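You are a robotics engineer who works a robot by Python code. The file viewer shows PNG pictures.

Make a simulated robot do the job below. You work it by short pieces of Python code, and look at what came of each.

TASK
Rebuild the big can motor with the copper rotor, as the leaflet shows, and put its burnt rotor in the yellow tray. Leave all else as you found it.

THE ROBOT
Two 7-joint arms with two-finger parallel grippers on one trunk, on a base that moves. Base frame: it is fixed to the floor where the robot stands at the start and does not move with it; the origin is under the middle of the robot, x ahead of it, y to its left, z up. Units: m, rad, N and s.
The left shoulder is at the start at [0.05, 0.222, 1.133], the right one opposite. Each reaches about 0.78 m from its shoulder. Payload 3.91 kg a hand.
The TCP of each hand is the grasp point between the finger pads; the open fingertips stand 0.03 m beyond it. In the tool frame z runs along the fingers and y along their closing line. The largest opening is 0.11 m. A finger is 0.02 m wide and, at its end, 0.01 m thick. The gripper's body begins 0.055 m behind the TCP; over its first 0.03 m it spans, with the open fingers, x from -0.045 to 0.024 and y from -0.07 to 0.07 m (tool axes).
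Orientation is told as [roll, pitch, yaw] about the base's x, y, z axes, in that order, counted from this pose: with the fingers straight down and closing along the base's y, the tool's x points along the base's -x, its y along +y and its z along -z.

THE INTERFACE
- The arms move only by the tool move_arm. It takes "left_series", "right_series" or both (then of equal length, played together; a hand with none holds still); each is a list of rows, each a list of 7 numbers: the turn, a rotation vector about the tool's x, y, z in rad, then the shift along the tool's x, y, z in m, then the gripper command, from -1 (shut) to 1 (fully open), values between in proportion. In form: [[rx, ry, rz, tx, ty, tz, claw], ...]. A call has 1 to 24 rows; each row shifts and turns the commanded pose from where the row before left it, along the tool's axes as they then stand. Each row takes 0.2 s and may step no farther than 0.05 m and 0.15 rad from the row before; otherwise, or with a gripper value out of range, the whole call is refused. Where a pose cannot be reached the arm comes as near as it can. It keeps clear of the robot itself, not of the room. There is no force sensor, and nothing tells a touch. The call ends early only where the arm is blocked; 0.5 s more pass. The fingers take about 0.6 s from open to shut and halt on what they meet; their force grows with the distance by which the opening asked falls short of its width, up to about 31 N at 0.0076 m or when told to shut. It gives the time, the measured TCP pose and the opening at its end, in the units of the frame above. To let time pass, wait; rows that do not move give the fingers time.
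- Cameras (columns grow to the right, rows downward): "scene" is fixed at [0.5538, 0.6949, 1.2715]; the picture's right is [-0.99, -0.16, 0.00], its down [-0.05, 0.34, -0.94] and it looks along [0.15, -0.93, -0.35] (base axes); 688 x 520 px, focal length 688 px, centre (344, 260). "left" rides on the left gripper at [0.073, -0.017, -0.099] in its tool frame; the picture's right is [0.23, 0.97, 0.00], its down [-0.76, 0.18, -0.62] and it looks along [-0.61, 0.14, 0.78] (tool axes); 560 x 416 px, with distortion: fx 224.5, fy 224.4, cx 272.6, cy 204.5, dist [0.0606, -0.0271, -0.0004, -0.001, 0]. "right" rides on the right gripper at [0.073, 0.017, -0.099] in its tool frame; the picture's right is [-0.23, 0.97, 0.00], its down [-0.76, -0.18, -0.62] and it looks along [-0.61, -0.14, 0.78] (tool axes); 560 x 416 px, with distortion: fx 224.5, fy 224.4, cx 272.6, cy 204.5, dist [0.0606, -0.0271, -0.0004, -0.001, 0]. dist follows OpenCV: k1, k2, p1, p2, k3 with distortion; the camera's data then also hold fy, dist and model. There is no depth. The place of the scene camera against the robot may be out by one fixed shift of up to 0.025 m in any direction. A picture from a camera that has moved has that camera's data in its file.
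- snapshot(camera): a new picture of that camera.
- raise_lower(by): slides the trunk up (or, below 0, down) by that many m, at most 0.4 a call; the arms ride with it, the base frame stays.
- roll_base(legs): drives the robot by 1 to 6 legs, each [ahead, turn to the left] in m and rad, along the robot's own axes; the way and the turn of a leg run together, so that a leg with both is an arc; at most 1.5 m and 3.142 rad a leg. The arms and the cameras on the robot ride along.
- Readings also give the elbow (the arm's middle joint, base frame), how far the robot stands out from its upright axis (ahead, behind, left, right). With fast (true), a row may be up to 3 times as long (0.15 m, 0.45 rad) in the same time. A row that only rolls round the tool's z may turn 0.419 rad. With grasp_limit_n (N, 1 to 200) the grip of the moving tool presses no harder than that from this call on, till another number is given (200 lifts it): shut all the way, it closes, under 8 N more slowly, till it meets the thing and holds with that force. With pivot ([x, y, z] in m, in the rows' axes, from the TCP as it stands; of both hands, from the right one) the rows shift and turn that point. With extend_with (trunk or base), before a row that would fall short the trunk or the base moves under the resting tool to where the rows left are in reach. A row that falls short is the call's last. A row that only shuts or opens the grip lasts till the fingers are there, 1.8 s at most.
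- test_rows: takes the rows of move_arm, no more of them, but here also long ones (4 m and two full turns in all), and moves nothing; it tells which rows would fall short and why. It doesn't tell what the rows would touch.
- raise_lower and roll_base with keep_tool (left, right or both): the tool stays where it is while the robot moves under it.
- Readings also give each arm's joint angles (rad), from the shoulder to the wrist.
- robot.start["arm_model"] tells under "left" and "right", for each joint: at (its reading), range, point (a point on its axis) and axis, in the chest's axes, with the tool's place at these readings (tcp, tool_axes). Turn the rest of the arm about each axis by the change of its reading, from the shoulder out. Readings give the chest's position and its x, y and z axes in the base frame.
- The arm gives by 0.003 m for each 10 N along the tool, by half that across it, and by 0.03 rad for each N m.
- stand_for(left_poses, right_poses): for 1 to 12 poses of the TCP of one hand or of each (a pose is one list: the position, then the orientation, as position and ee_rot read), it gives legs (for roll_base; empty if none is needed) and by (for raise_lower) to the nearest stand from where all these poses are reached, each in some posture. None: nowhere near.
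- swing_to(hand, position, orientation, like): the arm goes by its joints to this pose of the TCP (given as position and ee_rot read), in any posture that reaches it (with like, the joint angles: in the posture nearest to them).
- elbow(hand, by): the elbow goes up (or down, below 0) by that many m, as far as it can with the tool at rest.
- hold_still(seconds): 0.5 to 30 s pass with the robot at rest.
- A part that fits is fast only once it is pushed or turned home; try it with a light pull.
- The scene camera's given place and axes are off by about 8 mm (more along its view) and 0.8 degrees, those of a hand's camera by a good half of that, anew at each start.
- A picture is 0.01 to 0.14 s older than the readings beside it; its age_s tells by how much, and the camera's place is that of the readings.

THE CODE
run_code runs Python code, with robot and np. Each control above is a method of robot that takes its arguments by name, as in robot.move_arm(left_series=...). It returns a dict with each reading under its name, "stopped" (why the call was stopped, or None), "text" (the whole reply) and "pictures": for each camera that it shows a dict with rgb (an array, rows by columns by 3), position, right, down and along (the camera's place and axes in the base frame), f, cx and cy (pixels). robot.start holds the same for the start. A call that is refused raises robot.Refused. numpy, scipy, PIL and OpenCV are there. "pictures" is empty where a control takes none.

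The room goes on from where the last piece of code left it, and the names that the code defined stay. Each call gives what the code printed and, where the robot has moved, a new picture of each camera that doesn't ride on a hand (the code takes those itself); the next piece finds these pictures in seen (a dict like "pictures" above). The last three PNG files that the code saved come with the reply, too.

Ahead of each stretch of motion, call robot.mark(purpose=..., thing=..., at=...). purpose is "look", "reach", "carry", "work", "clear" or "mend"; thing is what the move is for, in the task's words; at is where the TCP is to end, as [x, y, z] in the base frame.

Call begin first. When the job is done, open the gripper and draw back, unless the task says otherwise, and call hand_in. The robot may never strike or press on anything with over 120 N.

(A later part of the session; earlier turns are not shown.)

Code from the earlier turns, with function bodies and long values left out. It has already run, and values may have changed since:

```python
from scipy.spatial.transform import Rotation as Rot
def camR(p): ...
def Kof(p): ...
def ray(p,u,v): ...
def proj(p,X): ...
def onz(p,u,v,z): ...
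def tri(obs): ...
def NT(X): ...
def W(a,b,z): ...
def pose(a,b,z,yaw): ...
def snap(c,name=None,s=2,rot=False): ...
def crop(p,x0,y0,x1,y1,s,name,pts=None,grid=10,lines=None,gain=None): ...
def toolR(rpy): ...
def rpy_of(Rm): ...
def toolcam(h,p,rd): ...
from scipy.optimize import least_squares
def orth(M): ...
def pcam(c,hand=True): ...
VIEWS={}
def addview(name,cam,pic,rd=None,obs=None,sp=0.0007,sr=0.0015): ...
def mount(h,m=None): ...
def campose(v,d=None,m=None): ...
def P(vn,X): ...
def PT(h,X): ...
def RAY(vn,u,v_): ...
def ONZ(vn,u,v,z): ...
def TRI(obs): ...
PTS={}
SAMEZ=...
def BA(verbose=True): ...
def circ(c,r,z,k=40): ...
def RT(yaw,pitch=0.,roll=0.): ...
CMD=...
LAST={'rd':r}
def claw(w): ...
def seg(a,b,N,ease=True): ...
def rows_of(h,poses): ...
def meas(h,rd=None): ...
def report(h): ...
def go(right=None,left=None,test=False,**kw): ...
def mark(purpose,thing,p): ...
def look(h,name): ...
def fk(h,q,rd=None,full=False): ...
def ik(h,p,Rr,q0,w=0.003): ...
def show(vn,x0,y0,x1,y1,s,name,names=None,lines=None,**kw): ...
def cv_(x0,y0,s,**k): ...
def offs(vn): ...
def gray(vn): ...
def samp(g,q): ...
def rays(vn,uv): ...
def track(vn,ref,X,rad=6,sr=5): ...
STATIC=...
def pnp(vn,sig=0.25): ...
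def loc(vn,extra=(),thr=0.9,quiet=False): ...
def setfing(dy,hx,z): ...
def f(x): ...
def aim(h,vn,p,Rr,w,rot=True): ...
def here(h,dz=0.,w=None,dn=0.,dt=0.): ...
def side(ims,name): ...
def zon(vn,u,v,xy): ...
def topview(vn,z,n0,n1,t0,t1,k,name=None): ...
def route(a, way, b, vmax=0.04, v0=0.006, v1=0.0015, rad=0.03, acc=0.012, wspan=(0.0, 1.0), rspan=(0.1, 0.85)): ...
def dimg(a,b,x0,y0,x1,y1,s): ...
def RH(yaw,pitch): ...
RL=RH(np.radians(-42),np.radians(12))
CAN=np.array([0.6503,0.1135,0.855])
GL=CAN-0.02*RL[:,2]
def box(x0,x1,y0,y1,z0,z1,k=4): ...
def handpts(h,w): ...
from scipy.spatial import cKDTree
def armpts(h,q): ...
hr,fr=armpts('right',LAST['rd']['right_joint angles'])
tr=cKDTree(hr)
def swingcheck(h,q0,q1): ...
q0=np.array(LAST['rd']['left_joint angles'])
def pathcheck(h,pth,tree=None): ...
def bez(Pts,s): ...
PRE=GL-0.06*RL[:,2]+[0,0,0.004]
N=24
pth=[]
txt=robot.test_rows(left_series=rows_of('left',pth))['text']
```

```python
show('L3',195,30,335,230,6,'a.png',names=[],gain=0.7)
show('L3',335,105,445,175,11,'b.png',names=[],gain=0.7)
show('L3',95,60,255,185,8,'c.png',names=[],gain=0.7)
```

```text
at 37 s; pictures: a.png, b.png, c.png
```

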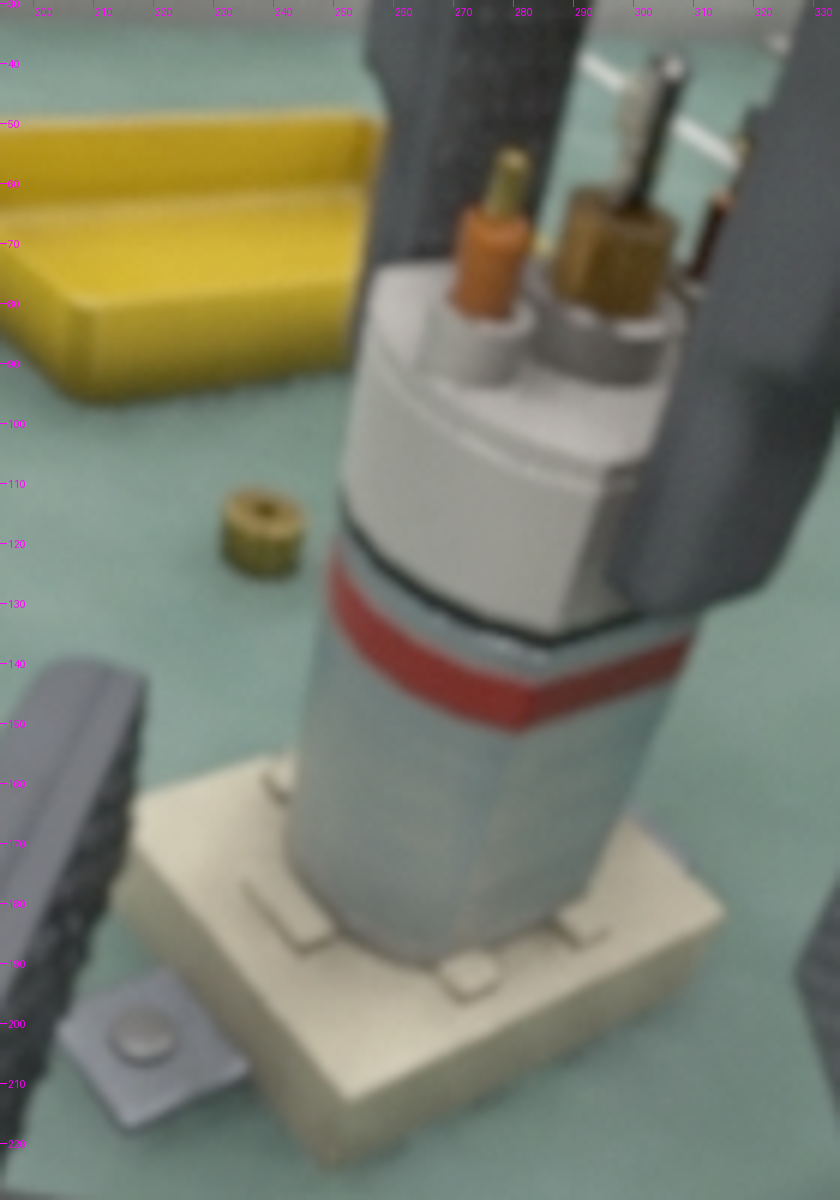

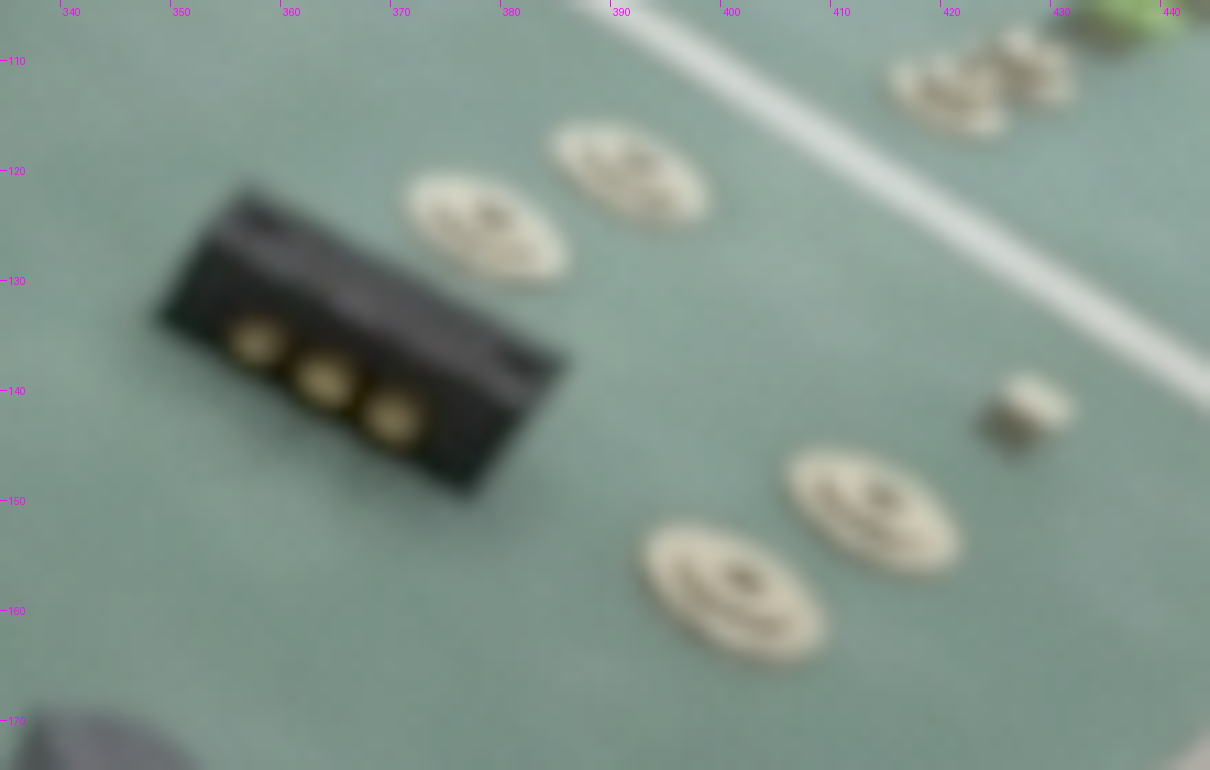

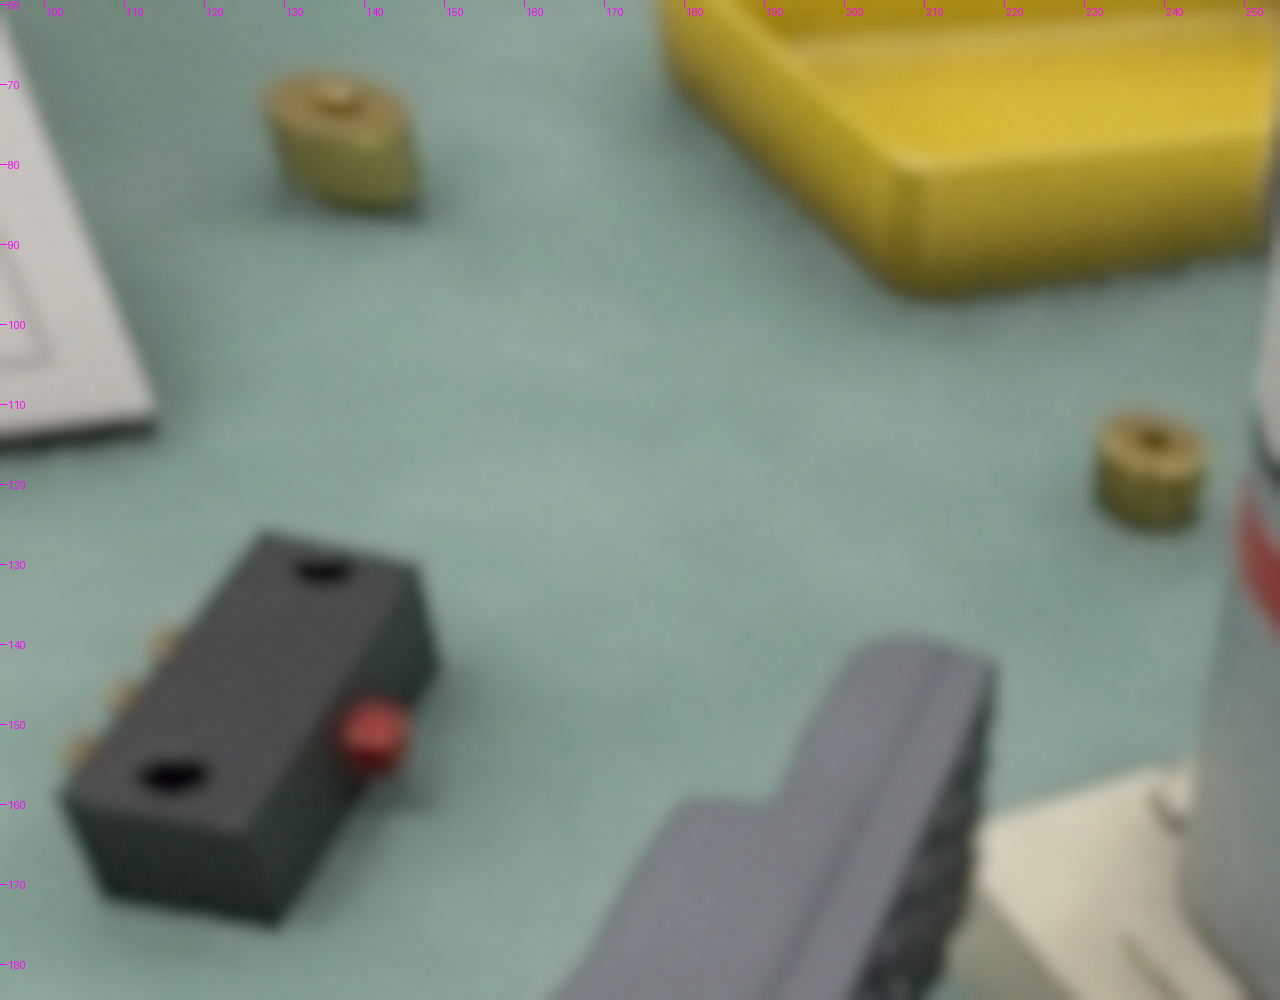

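```python
VIEWS['L3']['obs']={**cv_(195,30,6,JNL=(351,1101),JNR=(728,912),tLn=(131,1131),tLf=(57,1030),scL=(143,1034),shaft2=(667,63),termL2=(513,156),BNL2=(600,463)),
  **cv_(335,105,11,d1=(490,214),d2=(636,163),d3=(741,578),d4=(879,496),cube=(1037,400),swA=(521,365),swB=(254,217)),
  **cv_(95,60,8,swC=(323,571),swD=(173,776),pin=(1153,438),nut2=(338,97))}
VIEWS['L1']['obs']['nut2']=(212,199.6);VIEWS['L2']['obs']['nut2']=(131.3,167.3)
show('R20',215,135,415,245,7,'a.png',names=[])
```

```text
at 37 s; pictures: a.png
```

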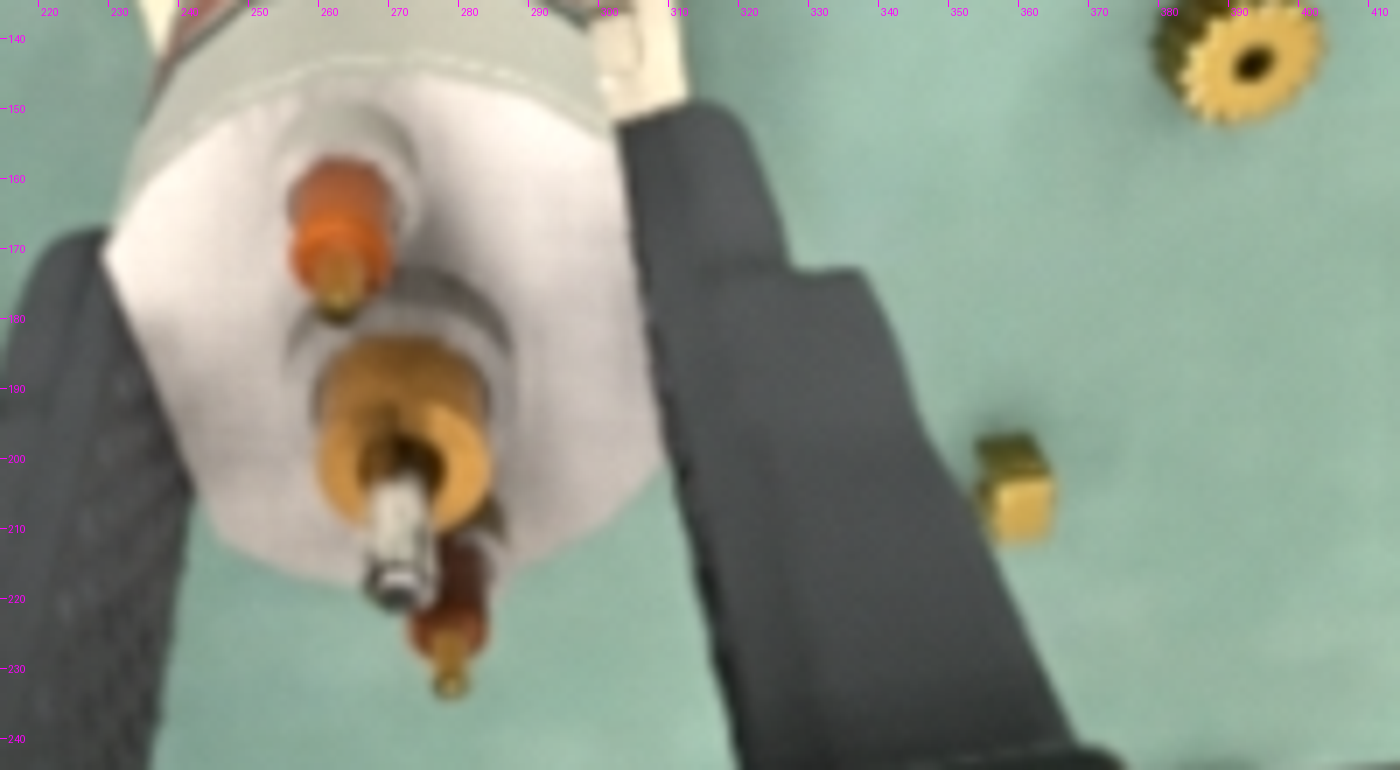

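```python
VIEWS['R20']['obs'].update(cv_(215,135,7,shaft2=(397,582),termL2=(340,304),BNL2=(102,257),pin=(1254,63)))
SAMEZ+= [['shaft','shaft2'],['termL','termL2','termR']];SAMEZ[1].append('BNL2')
KEY=['L0','R0','L1','R1','S','L2','R2','R3','R4','R10','L3','R20']
def BAK(verbose=True):
    sv={k:VIEWS[k]['obs'] for k in VIEWS if k not in KEY}
    for k in sv: VIEWS[k]['obs']={}
    BA(verbose)
    for k in sv:
        VIEWS[k]['obs']=sv[k];VIEWS[k]['ref']=False
        if len(sv[k])>=3: pnp(k)
BAK()
for k in('L3','R20','R12','R6'): print(k,VIEWS[k]['p'],offs(k))
```

```text
left [-0.0038  0.0017 -0.0019 -0.0015  0.0051 -0.004 ] [-0.2 -0.5  0.3 -1.6  0.7 -0.7 -0.2  0.5  0.3 -0.1  0.2  0.1 -0.3  0.9]
right [ 0.     -0.0023  0.0072 -0.0023  0.005  -0.0013] [ 0.6  0.4  0.1 -0.1 -0.2 -0.  -0.  -0.1  0.  -0.2 -0.  -0.6  0.5 -0.5]
L0 [ 0.0004  0.0004  0.0004  0.0005 -0.0006  0.0007] rms 0.26 []
R0 [ 0.0006 -0.      0.0008  0.0013 -0.0009 -0.0012] rms 0.24 []
L1 [ 0.0003 -0.0003  0.0011 -0.001   0.0001  0.0004] rms 0.26 []
R1 [ 0.0001  0.0002  0.      0.0001 -0.0001 -0.0002] rms 0.22 []
S [-0.0106 -0.0131  0.0078  0.0001  0.0106 -0.0066] rms 0.23 []
L2 [ 0.0002  0.0003 -0.0001  0.0003 -0.0003 -0.0002] rms 0.18 []
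R2 [-0.0007  0.0002  0.0002 -0.0001  0.0001 -0.0002] rms 0.15 []
R3 [-0.0007 -0.0013  0.0003  0.0002  0.0002  0.0006] rms 0.09 []
R4 [-0.0004  0.0004 -0.      0.0009 -0.0001  0.0005] rms 0.21 []
R10 [-0.0002 -0.0002 -0.0005 -0.0002  0.      0.0011] rms 0.17 []
L3 [ 0.0008  0.0003 -0.0015 -0.0006 -0.     -0.0004] rms 0.46 [('tLf', array([-1.4, -1.7])), ('BNL2', array([ 1.1, -0.2]))]
R20 [ 0.0002 -0.0002 -0.0001 -0.0002  0.0004 -0.0006] rms 0.22 []
JNR [0.6182 0.0733 0.8189] 5
JNL [0.618  0.1535 0.8188] 11
JFL [0.682  0.1533 0.8189] 9
scL [0.65   0.1652 0.8049] 6
scR [0.6489 0.0613 0.8049] 4
BNL [0.6299 0.1285 0.9009] 8
d3 [ 0.6    -0.1067  0.8026] 7
swA [ 0.6368 -0.0927  0.8148] 7
swB [ 0.6737 -0.0824  0.8148] 6
cube [ 0.6    -0.1964  0.8059] 5
JFR [0.6818 0.0735 0.8188] 6
brass [0.7273 0.0038 0.8108] 6
shaft [0.6499 0.1135 0.9279] 6
BFR [0.6703 0.0988 0.901 ] 2
tLn [0.6384 0.1746 0.8019] 8
tLf [0.6613 0.1746 0.8018] 8
tRn [0.6387 0.0512 0.802 ] 2
tRf [0.6615 0.0517 0.802 ] 3
swC [0.7525 0.1933 0.8157] 5
swD [0.7239 0.2179 0.8158] 4
termR [0.6498 0.095  0.9201] 5
termL [0.6496 0.1313 0.9202] 5
nut [0.7123 0.4053 0.8133] 3
nut2 [0.8624 0.1506 0.8152] 3
BNR [0.6298 0.0986 0.901 ] 4
d4 [ 0.6    -0.1487  0.8025] 4
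d2 [ 0.6699 -0.1967  0.8025] 4
d1 [ 0.6702 -0.1517  0.8025] 4
shaft2 [0.6497 0.1136 0.9282] 2
termL2 [0.65   0.1313 0.9204] 2
BNL2 [0.6297 0.1284 0.901 ] 2
pin [0.7543 0.075  0.8119] 2
L3 [0.5923 0.166  0.8753] (array([ 0.0001,  0.0001, -0.0003]), array([-0.0016,  0.    ,  0.0009]))
R20 [0.6499 0.1133 0.916 ] (array([-0.0003, -0.0007, -0.0002]), array([0.0002, 0.0023, 0.0022]))
R12 [0.6501 0.1138 0.9157] (array([-0.0006, -0.0001, -0.0013]), array([-0.0028,  0.0006,  0.0037]))
R6 [0.6499 0.1129 0.9474] (array([-0.0004,  0.0004, -0.0003]), array([-0.0041,  0.0003,  0.0024]))
at 37 s; pictures: none, as the robot has not moved
```

```python
STATIC+=['nut2','pin']
AX=np.array([0.6500,0.1136]);CAN=np.r_[AX,0.855];GL=CAN-0.02*RL[:,2]
b=aim('left','L3',GL,RL,0.064,rot=False)
go(left=route(CMD['left'],[],b,v0=0.008,wspan=(0.6,1.0)));report('right')
L4=look('left','L4');loc('L4');R21=look('right','R21');loc('R21')
v=VIEWS['L4'];print('can in left tool',(CAN-v['p'])@v['R'])
show('L4',0,0,560,300,2.5,'a.png',grid=20,gain=.7)
def fing(vn,w,dy=0.0013):
    v=VIEWS[vn];return [v['p']+np.array([[.01,s*(w/2+dy),-.02],[.01,s*(w/2+dy),.03],[-.01,s*(w/2+dy),.03],[-.01,s*(w/2+dy),-.02]])@v['R'].T for s in(-1,1)]
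show('R21',120,20,420,260,4,'b.png',names=[],lines=fing('L4',.064))
```

```text
left cmd [0.6353 0.1265 0.8595] meas-cmd mm [ 2.1  1.1 -0.5] rot mrad [-1.4  0.4  1.3] open 0.0642 j [1.19, 0.628, -2.094, 2.084, -0.759, -0.927, -1.18] chest z 1.1342
right cmd [0.6502 0.114  0.9162] meas-cmd mm [-1.  -0.7  0.4] rot mrad [-0.   2.   1.5] open 0.0393 j [1.74, 0.269, -1.859, 1.691, -1.431, 1.312, -0.178] chest z 1.1342
L4 9 ['d1', 'd2', 'd4', 'swA', 'swB', 'swC', 'swD', 'cube', 'pin'] rms 0.12
  TCP [0.6364 0.1272 0.8581] true-cmd mm [ 1.03  0.68 -1.4 ] mrad [-1.4  0.8 -0.8]  tip [0.6582 0.1076 0.8518]
R21 5 ['JNL', 'JFL', 'tLf', 'brass', 'pin'] rms 0.13
  TCP [0.6499 0.1133 0.916 ] true-cmd mm [-0.33 -0.66 -0.18] mrad [0.5 2.  2.7]  tip [0.6498 0.1134 0.886 ]
can in left tool [0.001  0.001  0.0195]
at 39 s; pictures: scene, a.png, b.png
```

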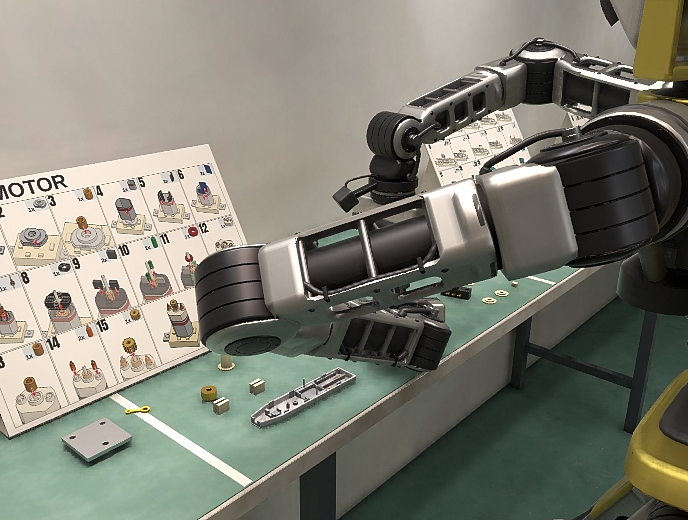

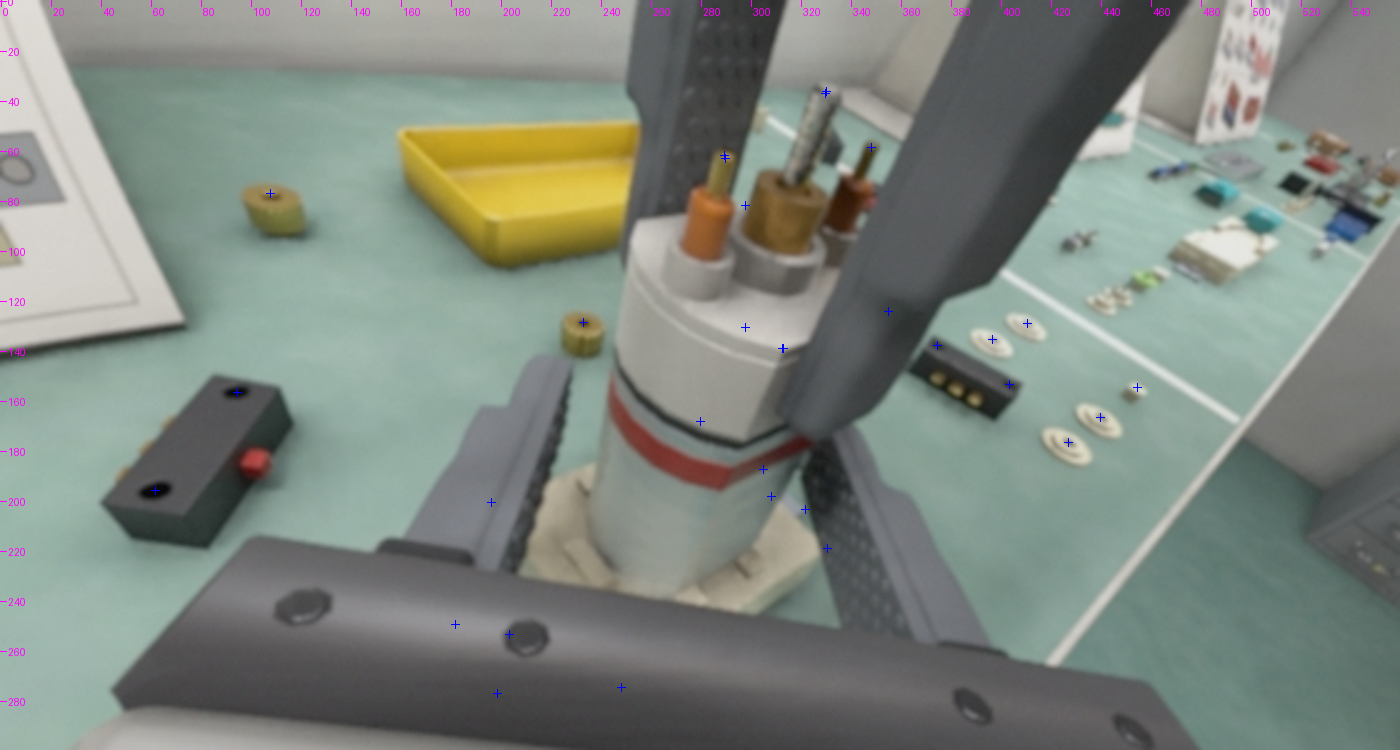

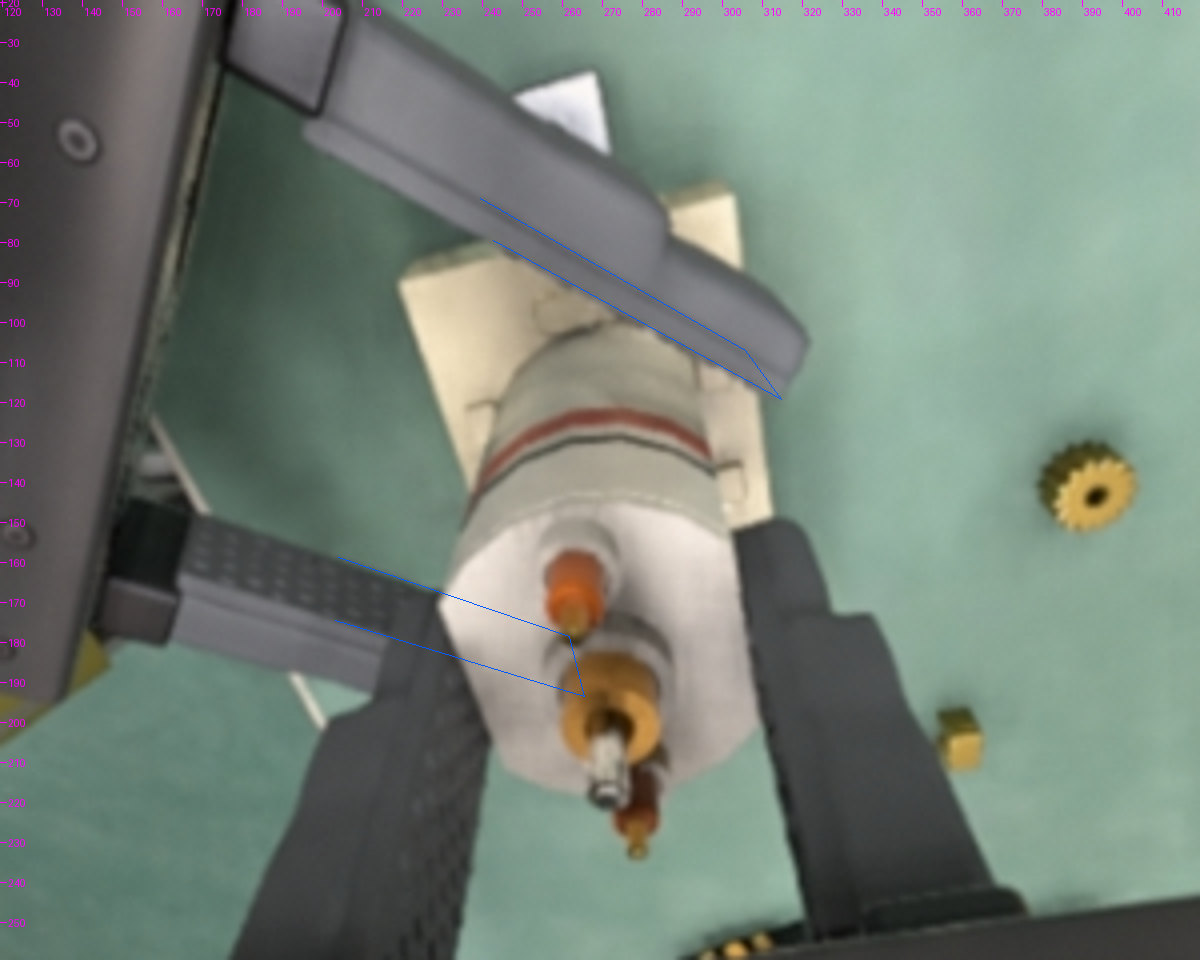

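```python
mark('work','can: hold it down while the end cap is pulled',GL)
a=CMD['left'];b=[a[0]+0.001*RL[:,1],a[1],0.056]
c=[b[0],b[1],0.]
go(left=seg(a,b,2)+[c,c,c,c]+seg(c,[c[0]-[0,0,.0018],c[1],0.],2));report('right')
L5=look('left','L5');loc('L5');R22=look('right','R22');loc('R22')
mark('work','end cap: pull it off',CMD['right'][0]+[0,0,.05])
go(seg(CMD['right'],here('right',dz=0.006,dt=0.0002),4))
L6=look('left','L6');loc('L6');R23=look('right','R23');loc('R23')
side([show(k,210,20,380,250,4.2,None,names=['shaft','termL','BNL'],gain=.7) for k in('L5','L6')],'a.png')
side([show(k,210,90,330,240,6,None,names=['shaft','termL','BNL']) for k in('R22','R23')],'b.png')
```

```text
left cmd [0.6347 0.1258 0.8577] meas-cmd mm [ 2.5 -0.4  1.7] rot mrad [-1.8 -2.   5.2] open 0.0489 j [1.187, 0.621, -2.091, 2.08, -0.759, -0.932, -1.183] chest z 1.1343
right cmd [0.6502 0.114  0.9162] meas-cmd mm [-1.1 -0.9  0.4] rot mrad [0.  0.  4.5] open 0.0393 j [1.74, 0.269, -1.861, 1.693, -1.433, 1.312, -0.178] chest z 1.1343
L5 11 ['d1', 'd2', 'd3', 'd4', 'swA', 'swB', 'swC', 'swD', 'cube', 'nut2', 'pin'] rms 0.12
  TCP [0.6362 0.1251 0.8581] true-cmd mm [ 1.56 -0.69  0.43] mrad [-1.8 -1.4  1.3]  tip [0.6581 0.1055 0.8519]
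R22 5 ['JFL', 'tLn', 'tLf', 'brass', 'pin'] rms 0.07
  TCP [0.6496 0.1133 0.9161] true-cmd mm [-0.64 -0.71 -0.09] mrad [0.2 0.8 3.7]  tip [0.6495 0.1133 0.8861]
right cmd [0.6502 0.1142 0.9222] meas-cmd mm [-0.4 -2.5  0. ] rot mrad [-0.   1.   1.5] open 0.0393 j [1.749, 0.271, -1.852, 1.695, -1.424, 1.321, -0.178] chest z 1.1343
L6 11 ['d1', 'd2', 'd3', 'd4', 'swA', 'swB', 'swC', 'swD', 'cube', 'nut2', 'pin'] rms 0.13
  TCP [0.6363 0.1252 0.858 ] true-cmd mm [ 1.67 -0.6   0.33] mrad [-2.5 -2.2 -0. ]  tip [0.6582 0.1055 0.8519]
R23 5 ['JFL', 'tLn', 'tLf', 'brass', 'pin'] rms 0.04
  TCP [0.6499 0.1133 0.9219] true-cmd mm [-0.32 -0.88 -0.33] mrad [0.6 0.2 3.1]  tip [0.6499 0.1133 0.8919]
at 42 s; pictures: scene, a.png, b.png
```

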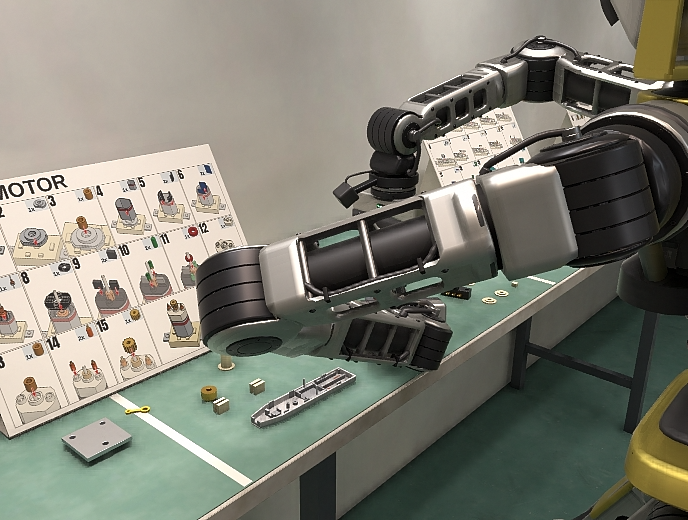

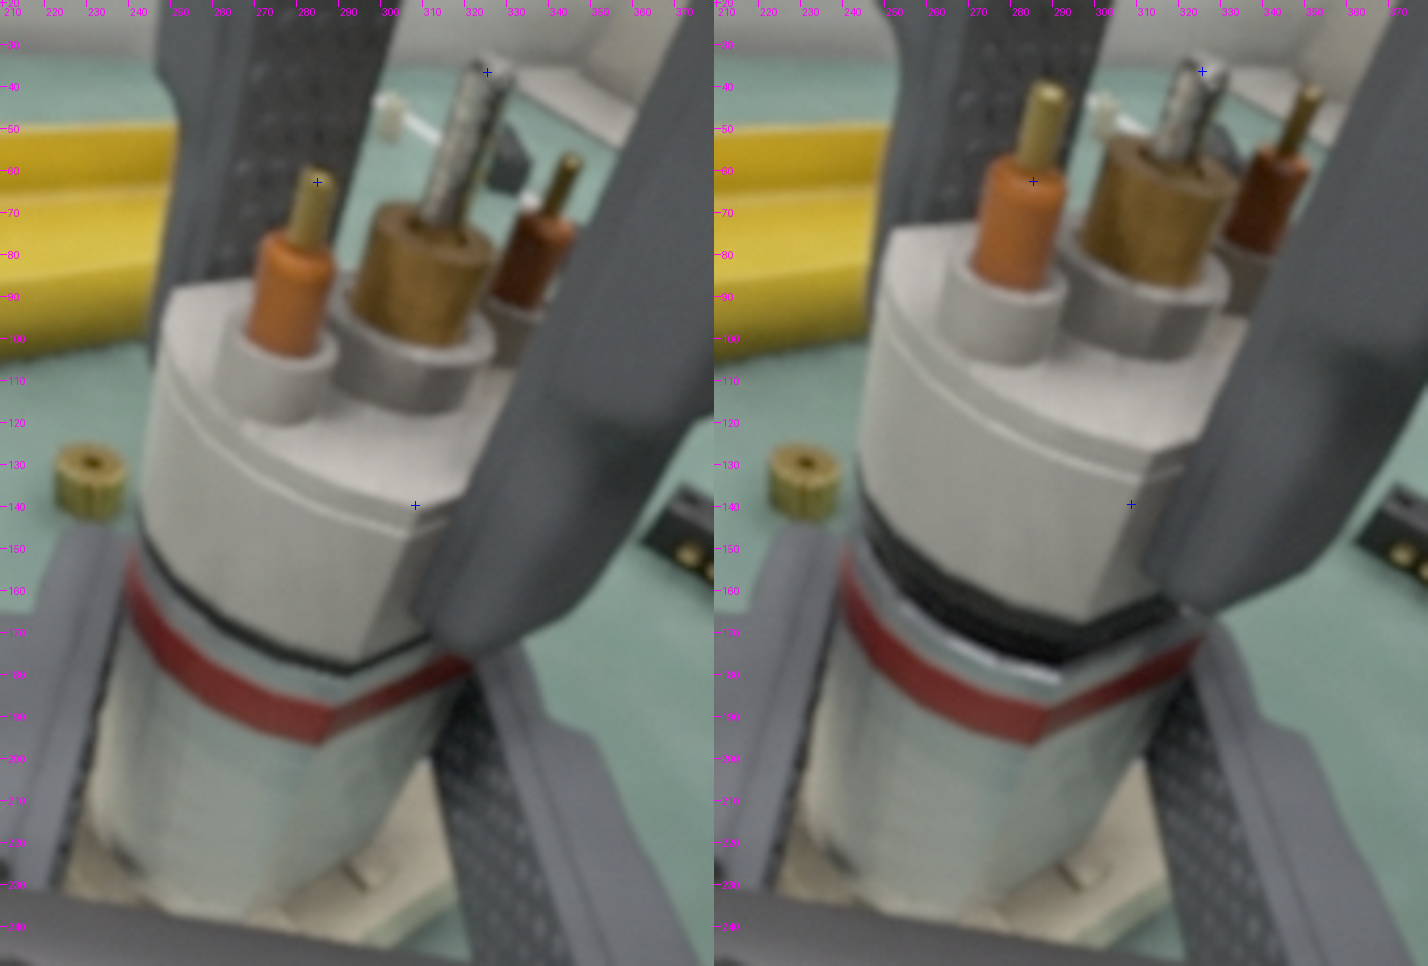

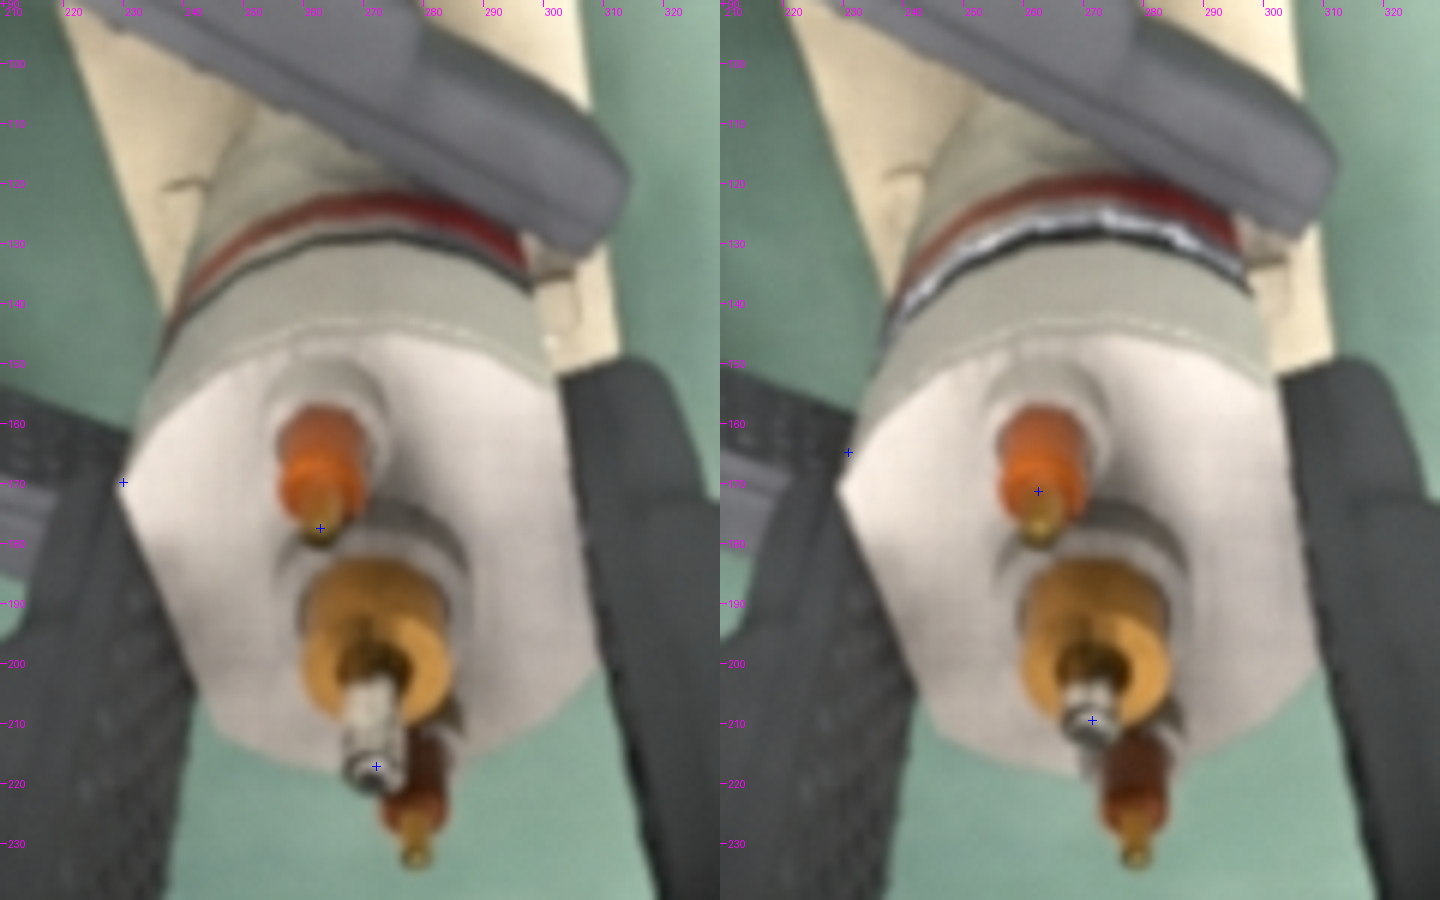

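```python
def outline(c,z,R=0.0252,F=0.0203,yaw=0.):
    a0=np.arcsin(F/R);a=np.linspace(-a0,a0,6);q=np.r_[np.c_[R*np.sin(a),R*np.cos(a)],np.c_[-R*np.sin(a),-R*np.cos(a)]];q=np.r_[q,q[:1]]
    cs,sn=np.cos(yaw),np.sin(yaw);q=q@np.array([[cs,sn],[-sn,cs]])
    return np.c_[q+c,np.full(len(q),z)]
for nm,(vn,u,v) in dict(belltop=('L5',307.3,141),bellbot=('L5',293.5,177),platebot=('L5',292.5,180.2),bandtop=('L5',290.3,187.3),bandbot=('L5',286.2,196.5)).items():
    print(nm,zon(vn,u,v,[0.6295,0.1285]))
side([show('L5',235,130,335,205,7,None,names=[],gain=.55,lines=[outline(AX,z)[[10,11,0,1,2,3,4]] for z in(.901,.879,.876)]),show('L6',235,130,335,205,7,None,names=[],gain=.45)],'a.png')
```

```text
belltop (np.float64(0.9003882629053865), np.float64(0.0006008337922856959))
bellbot (np.float64(0.8804946634199909), np.float64(4.1202818712394154e-05))
platebot (np.float64(0.8784421636325646), np.float64(0.0001163474102454229))
bandtop (np.float64(0.8736671326644414), np.float64(0.0004915051683148663))
bandbot (np.float64(0.8666084404094039), np.float64(0.00042984289598075204))
at 42 s; pictures: a.png
```

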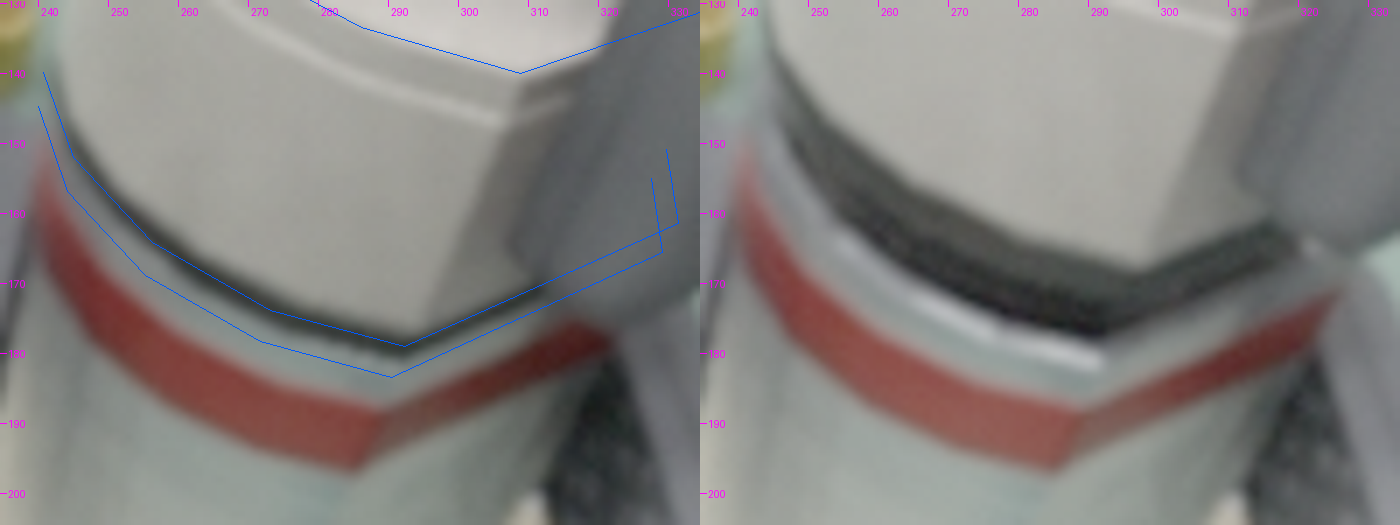

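```python
RL2=RH(np.radians(-42),np.radians(2))
o=offs('L4')[0]*np.array([1,1,0])+np.array([0,0,-0.001])
GL2=np.r_[0.6498,0.1134,0.8703]-0.02*RL2[:,2]
a=CMD['left'];a1=[a[0]+[0,0,.0012],a[1],0.060];b=[GL2-np.array([0.001,0.0,-0.001]),RL2,0.060]
pl=[[a[0]+[0,0,.0006],a[1],0.060],a1]+route(a1,[],b,v0=0.003,acc=0.001,vmax=0.004,v1=0.001,rspan=(0,.9))
print(len(pl),tr.query(b[0]+handpts('left',.06)@RL2.T)[0].min())
txt=robot.test_rows(left_series=rows_of('left',pl))['text'];print(txt)
if 'every row' in txt:
    mark('mend','brush plate: lower it back onto the can',[0.6499,0.1133,0.916])
    go(seg(CMD['right'],here('right',dz=-0.0057,dt=0.0001),4))
    L7=look('left','L7');loc('L7');R24=look('right','R24');loc('R24')
    side([show(k,210,20,380,250,4.2,None,names=['shaft','termL','BNL'],gain=.7) for k in('L5','L7')],'a.png')
```

```text
7 0.01106374378729259
every row is in reach
right cmd [0.6502 0.1143 0.9165] meas-cmd mm [-0.3 -0.8  4.2] rot mrad [ 2.  -3.   1.5] open 0.0393 j [1.745, 0.267, -1.854, 1.691, -1.429, 1.318, -0.178] chest z 1.1343
L7 11 ['d1', 'd2', 'd3', 'd4', 'swA', 'swB', 'swC', 'swD', 'cube', 'nut2', 'pin'] rms 0.05
  TCP [0.6363 0.1251 0.8581] true-cmd mm [ 1.61 -0.68  0.47] mrad [-2.4  0.3  1.3]  tip [0.6581 0.1055 0.8519]
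R24 5 ['JFL', 'tLn', 'tLf', 'brass', 'pin'] rms 0.13
  TCP [0.6504 0.1139 0.9203] true-cmd mm [ 0.18 -0.45  3.8 ] mrad [ 1.  -3.3  3.5]  tip [0.6505 0.1139 0.8903]
at 43 s; pictures: scene, a.png
```

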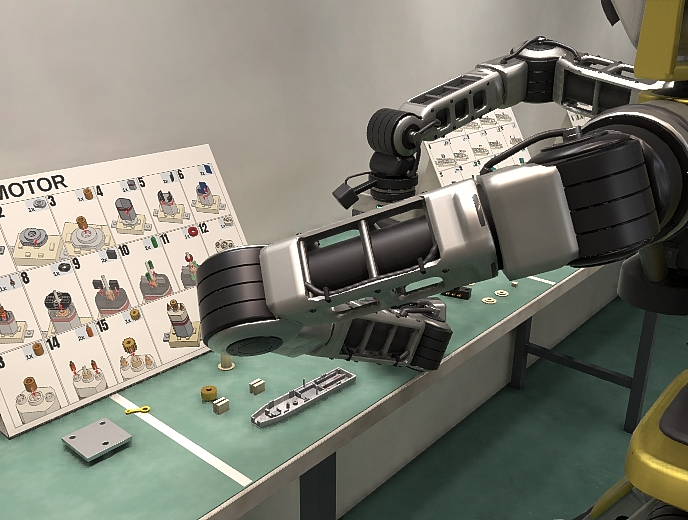

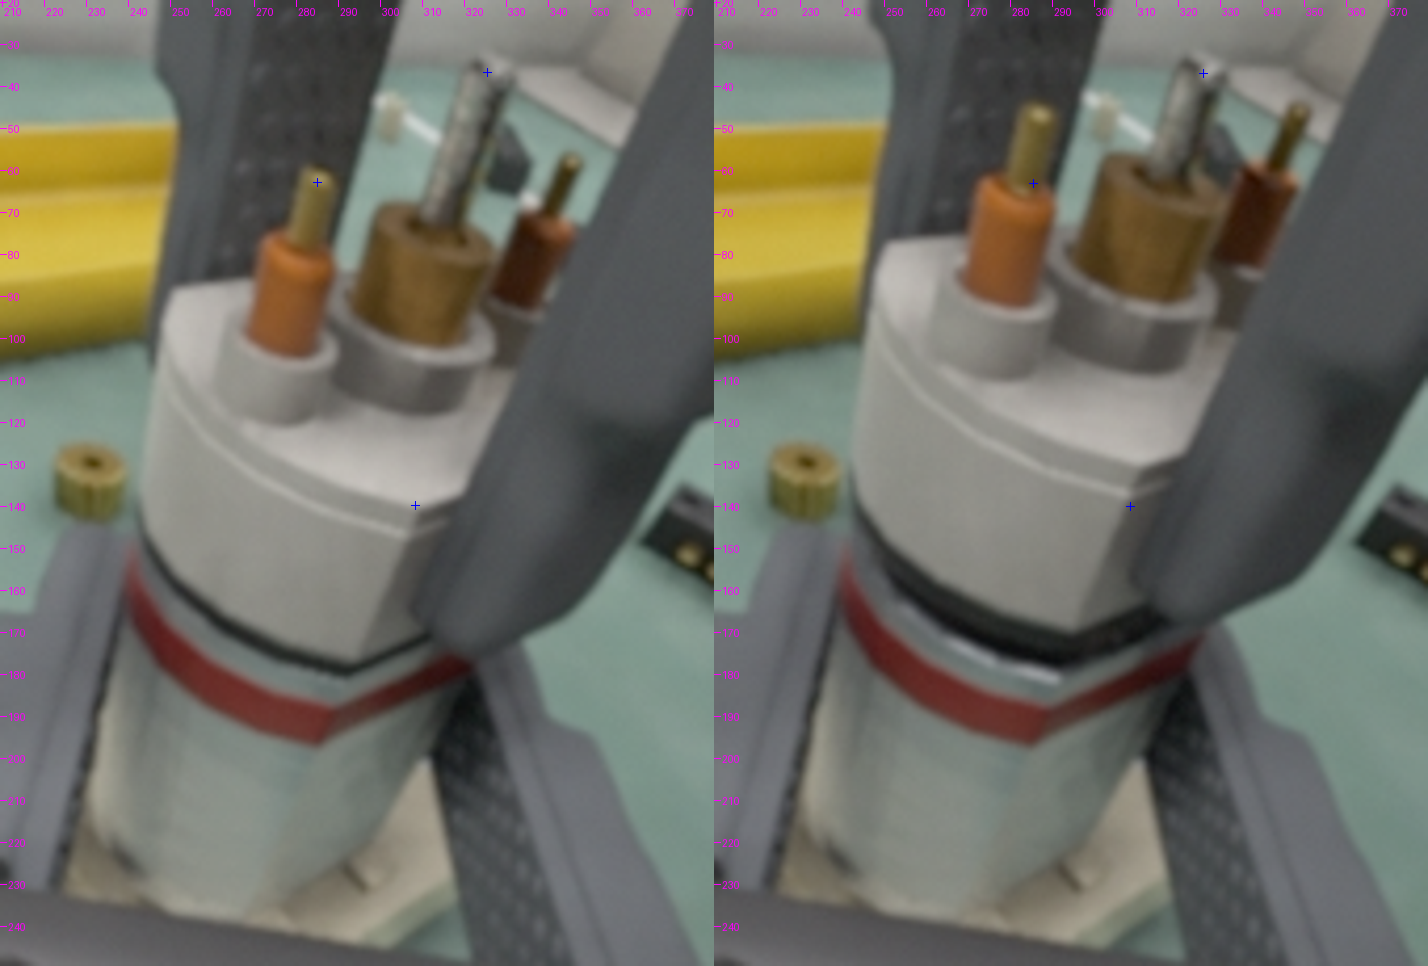

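```python
def track2(vn,ref,Xr,Xc,rad=6,sr=5):
    # patch on a plane square to the reference line of sight, moved from Xr to Xc
    cr=campose(VIEWS[ref])[0];nr=(cr-Xr)/np.linalg.norm(cr-Xr);u0=P(vn,Xc)[0]
    if not(rad<u0[0]<559-rad and rad<u0[1]<330): return None
    gx,gy=np.meshgrid(np.arange(-rad,rad+1.),np.arange(-rad,rad+1.));m=(gx**2+gy**2<=rad*rad+1);off=np.c_[gx[m],gy[m]]
    o,d=rays(vn,u0+off);Xp=o+d*(((Xc-o)@nr)/(d@nr))[:,None]+(Xr-Xc)
    T=samp(gray(ref),P(ref,Xp));T=T-T.mean(0);T/=np.linalg.norm(T)+1e-9;g=gray(vn)
    def sc(s):
        I=samp(g,u0+off+s);I=I-I.mean(0);return float((I*T).sum()/(np.linalg.norm(I)+1e-9))
    s=np.array(max((sc(np.array([a,b])),a,b) for a in range(-sr,sr+1) for b in range(-sr,sr+1))[1:],float)
    for h in(0.6,0.3,0.2):
        G=np.array([[a,b] for a in(-h,0,h) for b in(-h,0,h)]);f=np.array([sc(s+x) for x in G])
        k=np.linalg.lstsq(np.c_[np.ones(9),G,G**2,G[:,0]*G[:,1]],f,rcond=None)[0];Hh=np.array([[2*k[3],k[5]],[k[5],2*k[4]]])
        if np.linalg.eigvalsh(Hh).max()>=0: return None
        s=s+np.clip(-np.linalg.solve(Hh,k[1:3]),-.7,.7)
    return u0+s,sc(s)
def joint(rv,lv,rref,lref,spts,hpts,thr=0.85,verbose=True):
    # pose of the right hand from static points in its camera and hand-borne points in the left camera
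    v=VIEWS[rv];vr=VIEWS[rref]
    X=[PTS[q] for q in v['obs'] if q in vr['obs'] and q in STATIC];U=[np.array(v['obs'][q])-(np.array(vr['obs'][q])-P(rref,PTS[q])[0]) for q in v['obs'] if q in vr['obs'] and q in STATIC]
    for Xs in spts:
        t_=track(rv,rref,Xs,rad=5,sr=3)
        if t_ and t_[1]>thr: X.append(Xs);U.append(t_[0])
    X=np.array(X);U=np.array(U);H=[];UH=[]
    for Xh in hpts:
        l=(Xh-vr['p'])@vr['R'];t_=track2(lv,lref,Xh,v['p']+v['R']@l)
        if t_ and t_[1]>thr: H.append(l);UH.append(t_[0])
    H=np.array(H).reshape(-1,3);UH=np.array(UH).reshape(-1,2)
    def f(d):
        c,Rr=campose(v,d);p=v['p0']+d[:3];Rt=Rot.from_rotvec(d[3:]).as_matrix()@v['R0']
        return np.r_[d/np.array([.001]*3+[.002]*3),((pcam((X-c)@Rr)-U)/.15).ravel(),((P(lv,p+H@Rt.T)-UH)/.25).ravel() if len(H) else []]
    s=least_squares(f,v['d'],x_scale=1e-3,loss='cauchy',f_scale=2.);v['d']=s.x;v['p']=v['p0']+s.x[:3];v['R']=Rot.from_rotvec(s.x[3:]).as_matrix()@v['R0']
    tipd=(v['p']+.04*v['R'][:,2])-(vr['p']+.04*vr['R'][:,2])
    if verbose: print(rv,len(X),len(H),'res',np.sqrt((s.fun[6:]**2).mean()).round(2),'vs ref mm',(tipd*1e3).round(2),'mrad',(Rot.from_matrix(v['R']@vr['R'].T).as_rotvec()*1e3).round(1))
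    return tipd
SP=[ONZ('R22',306,131,.8625),ONZ('R22',314,120,.862),ONZ('R22',240,121,.821),ONZ('R22',278,102,.867)]
HP=[ONZ('L5',307.3,141,.901),ONZ('L5',284.8,62.5,.9202),ONZ('L5',345.5,58,.9202),ONZ('L5',251.5,88,.901),ONZ('L5',277,103,.906),ONZ('L5',305,101,.905),ONZ('L5',272,77,.915)]
print(np.array(HP))
joint('R23','L6','R22','L5',SP,HP);joint('R24','L7','R22','L5',SP,HP)
go(seg(CMD['right'],here('right',dz=0.0052,dn=-0.0003,dt=-0.0002),3))
L8=look('left','L8');loc('L8',quiet=True);R25=look('right','R25');loc('R25');joint('R25','L8','R22','L5',SP,HP)
```

```text
[[0.6295 0.1297 0.901 ]
 [0.6499 0.1312 0.9202]
 [0.6501 0.0942 0.9202]
 [0.6699 0.1277 0.901 ]
 [0.6488 0.1311 0.906 ]
 [0.648  0.1148 0.905 ]
 [0.6512 0.1346 0.915 ]]
R23 9 6 res 1.52 vs ref mm [0.36 0.08 5.73] mrad [-0.5 -0.1 -0.4]
R24 9 6 res 1.24 vs ref mm [0.86 0.54 4.34] mrad [ 1.2 -4.7  0.2]
right cmd [0.6499 0.1141 0.9217] meas-cmd mm [ 0.1 -0.7 -0.8] rot mrad [-0.   1.   1.5] open 0.0393 j [1.747, 0.269, -1.852, 1.691, -1.426, 1.321, -0.18] chest z 1.134
R25 5 ['JFL', 'tLn', 'tLf', 'brass', 'pin'] rms 0.08
  TCP [0.6504 0.1138 0.9207] true-cmd mm [ 0.52 -0.26 -1.03] mrad [ 0.7 -0.   2.6]  tip [0.6504 0.1139 0.8907]
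R25 9 6 res 2.23 vs ref mm [0.78 0.57 4.43] mrad [ 0.1 -1.8 -0.8]
at 43 s; pictures: scene
```

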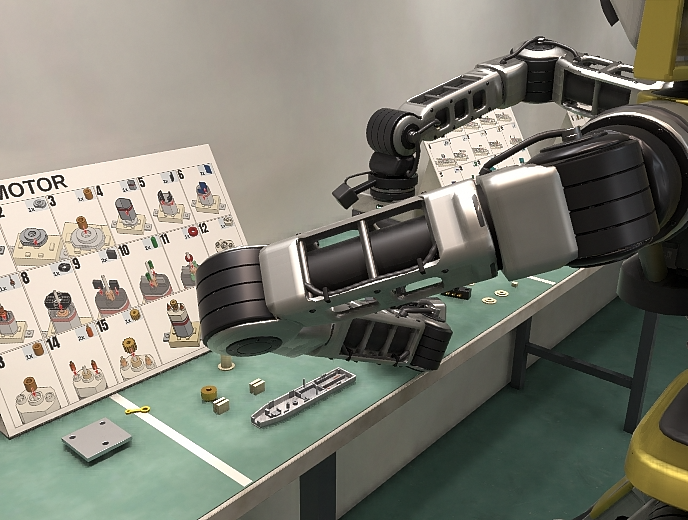

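```python
cnt=[26]
def both(rref,lref,sp,hp,**k):
    i=cnt[0];cnt[0]+=1;rn,ln='R%d'%i,'Lb%d'%i
    look('left',ln);VIEWS[ln]['ref']=False;loc(ln,quiet=True);look('right',rn);VIEWS[rn]['ref']=False;loc(rn,quiet=True)
    d=joint(rn,ln,rref,lref,sp,hp,**k);print('  true-cmd',(offs(rn)[0]*1e3).round(2));return rn,ln,d
go(seg(CMD['right'],here('right',dz=0.0004,dn=-0.0008,dt=-0.0005),2))
rn,ln,d=both('R22','L5',SP,HP)
```

```text
right cmd [0.6491 0.1136 0.9221] meas-cmd mm [ 0.3 -1.  -2.3] rot mrad [-0.   1.   1.5] open 0.0393 j [1.747, 0.271, -1.852, 1.695, -1.426, 1.321, -0.178] chest z 1.1349
R26 9 7 res 1.48 vs ref mm [-0.13 -0.11  4.36] mrad [-0.1  0.5 -0.5]
  true-cmd [ 0.35 -0.41 -1.62]
at 44 s; pictures: scene
```

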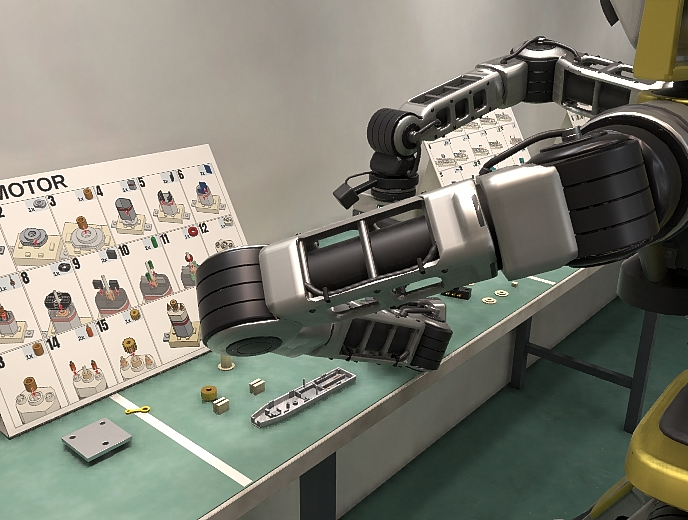

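```python
go(seg(CMD['right'],here('right',dz=-0.0050),4))
rn,ln,d=both('R22','L5',SP,HP)
side([show(k,210,20,380,250,4.2,None,names=['shaft','termL','BNL'],gain=.7) for k in('L5',ln)],'a.png')
```

```text
right cmd [0.6491 0.1136 0.9171] meas-cmd mm [ 0.8 -0.6  1.2] rot mrad [-0.   1.   1.5] open 0.0393 j [1.74, 0.271, -1.857, 1.693, -1.433, 1.314, -0.178] chest z 1.135
R27 9 6 res 0.88 vs ref mm [ 0.19 -0.15  0.97] mrad [ 0.6 -0.3  0.1]
  true-cmd [ 0.64 -0.48 -0.01]
at 45 s; pictures: scene, a.png
```

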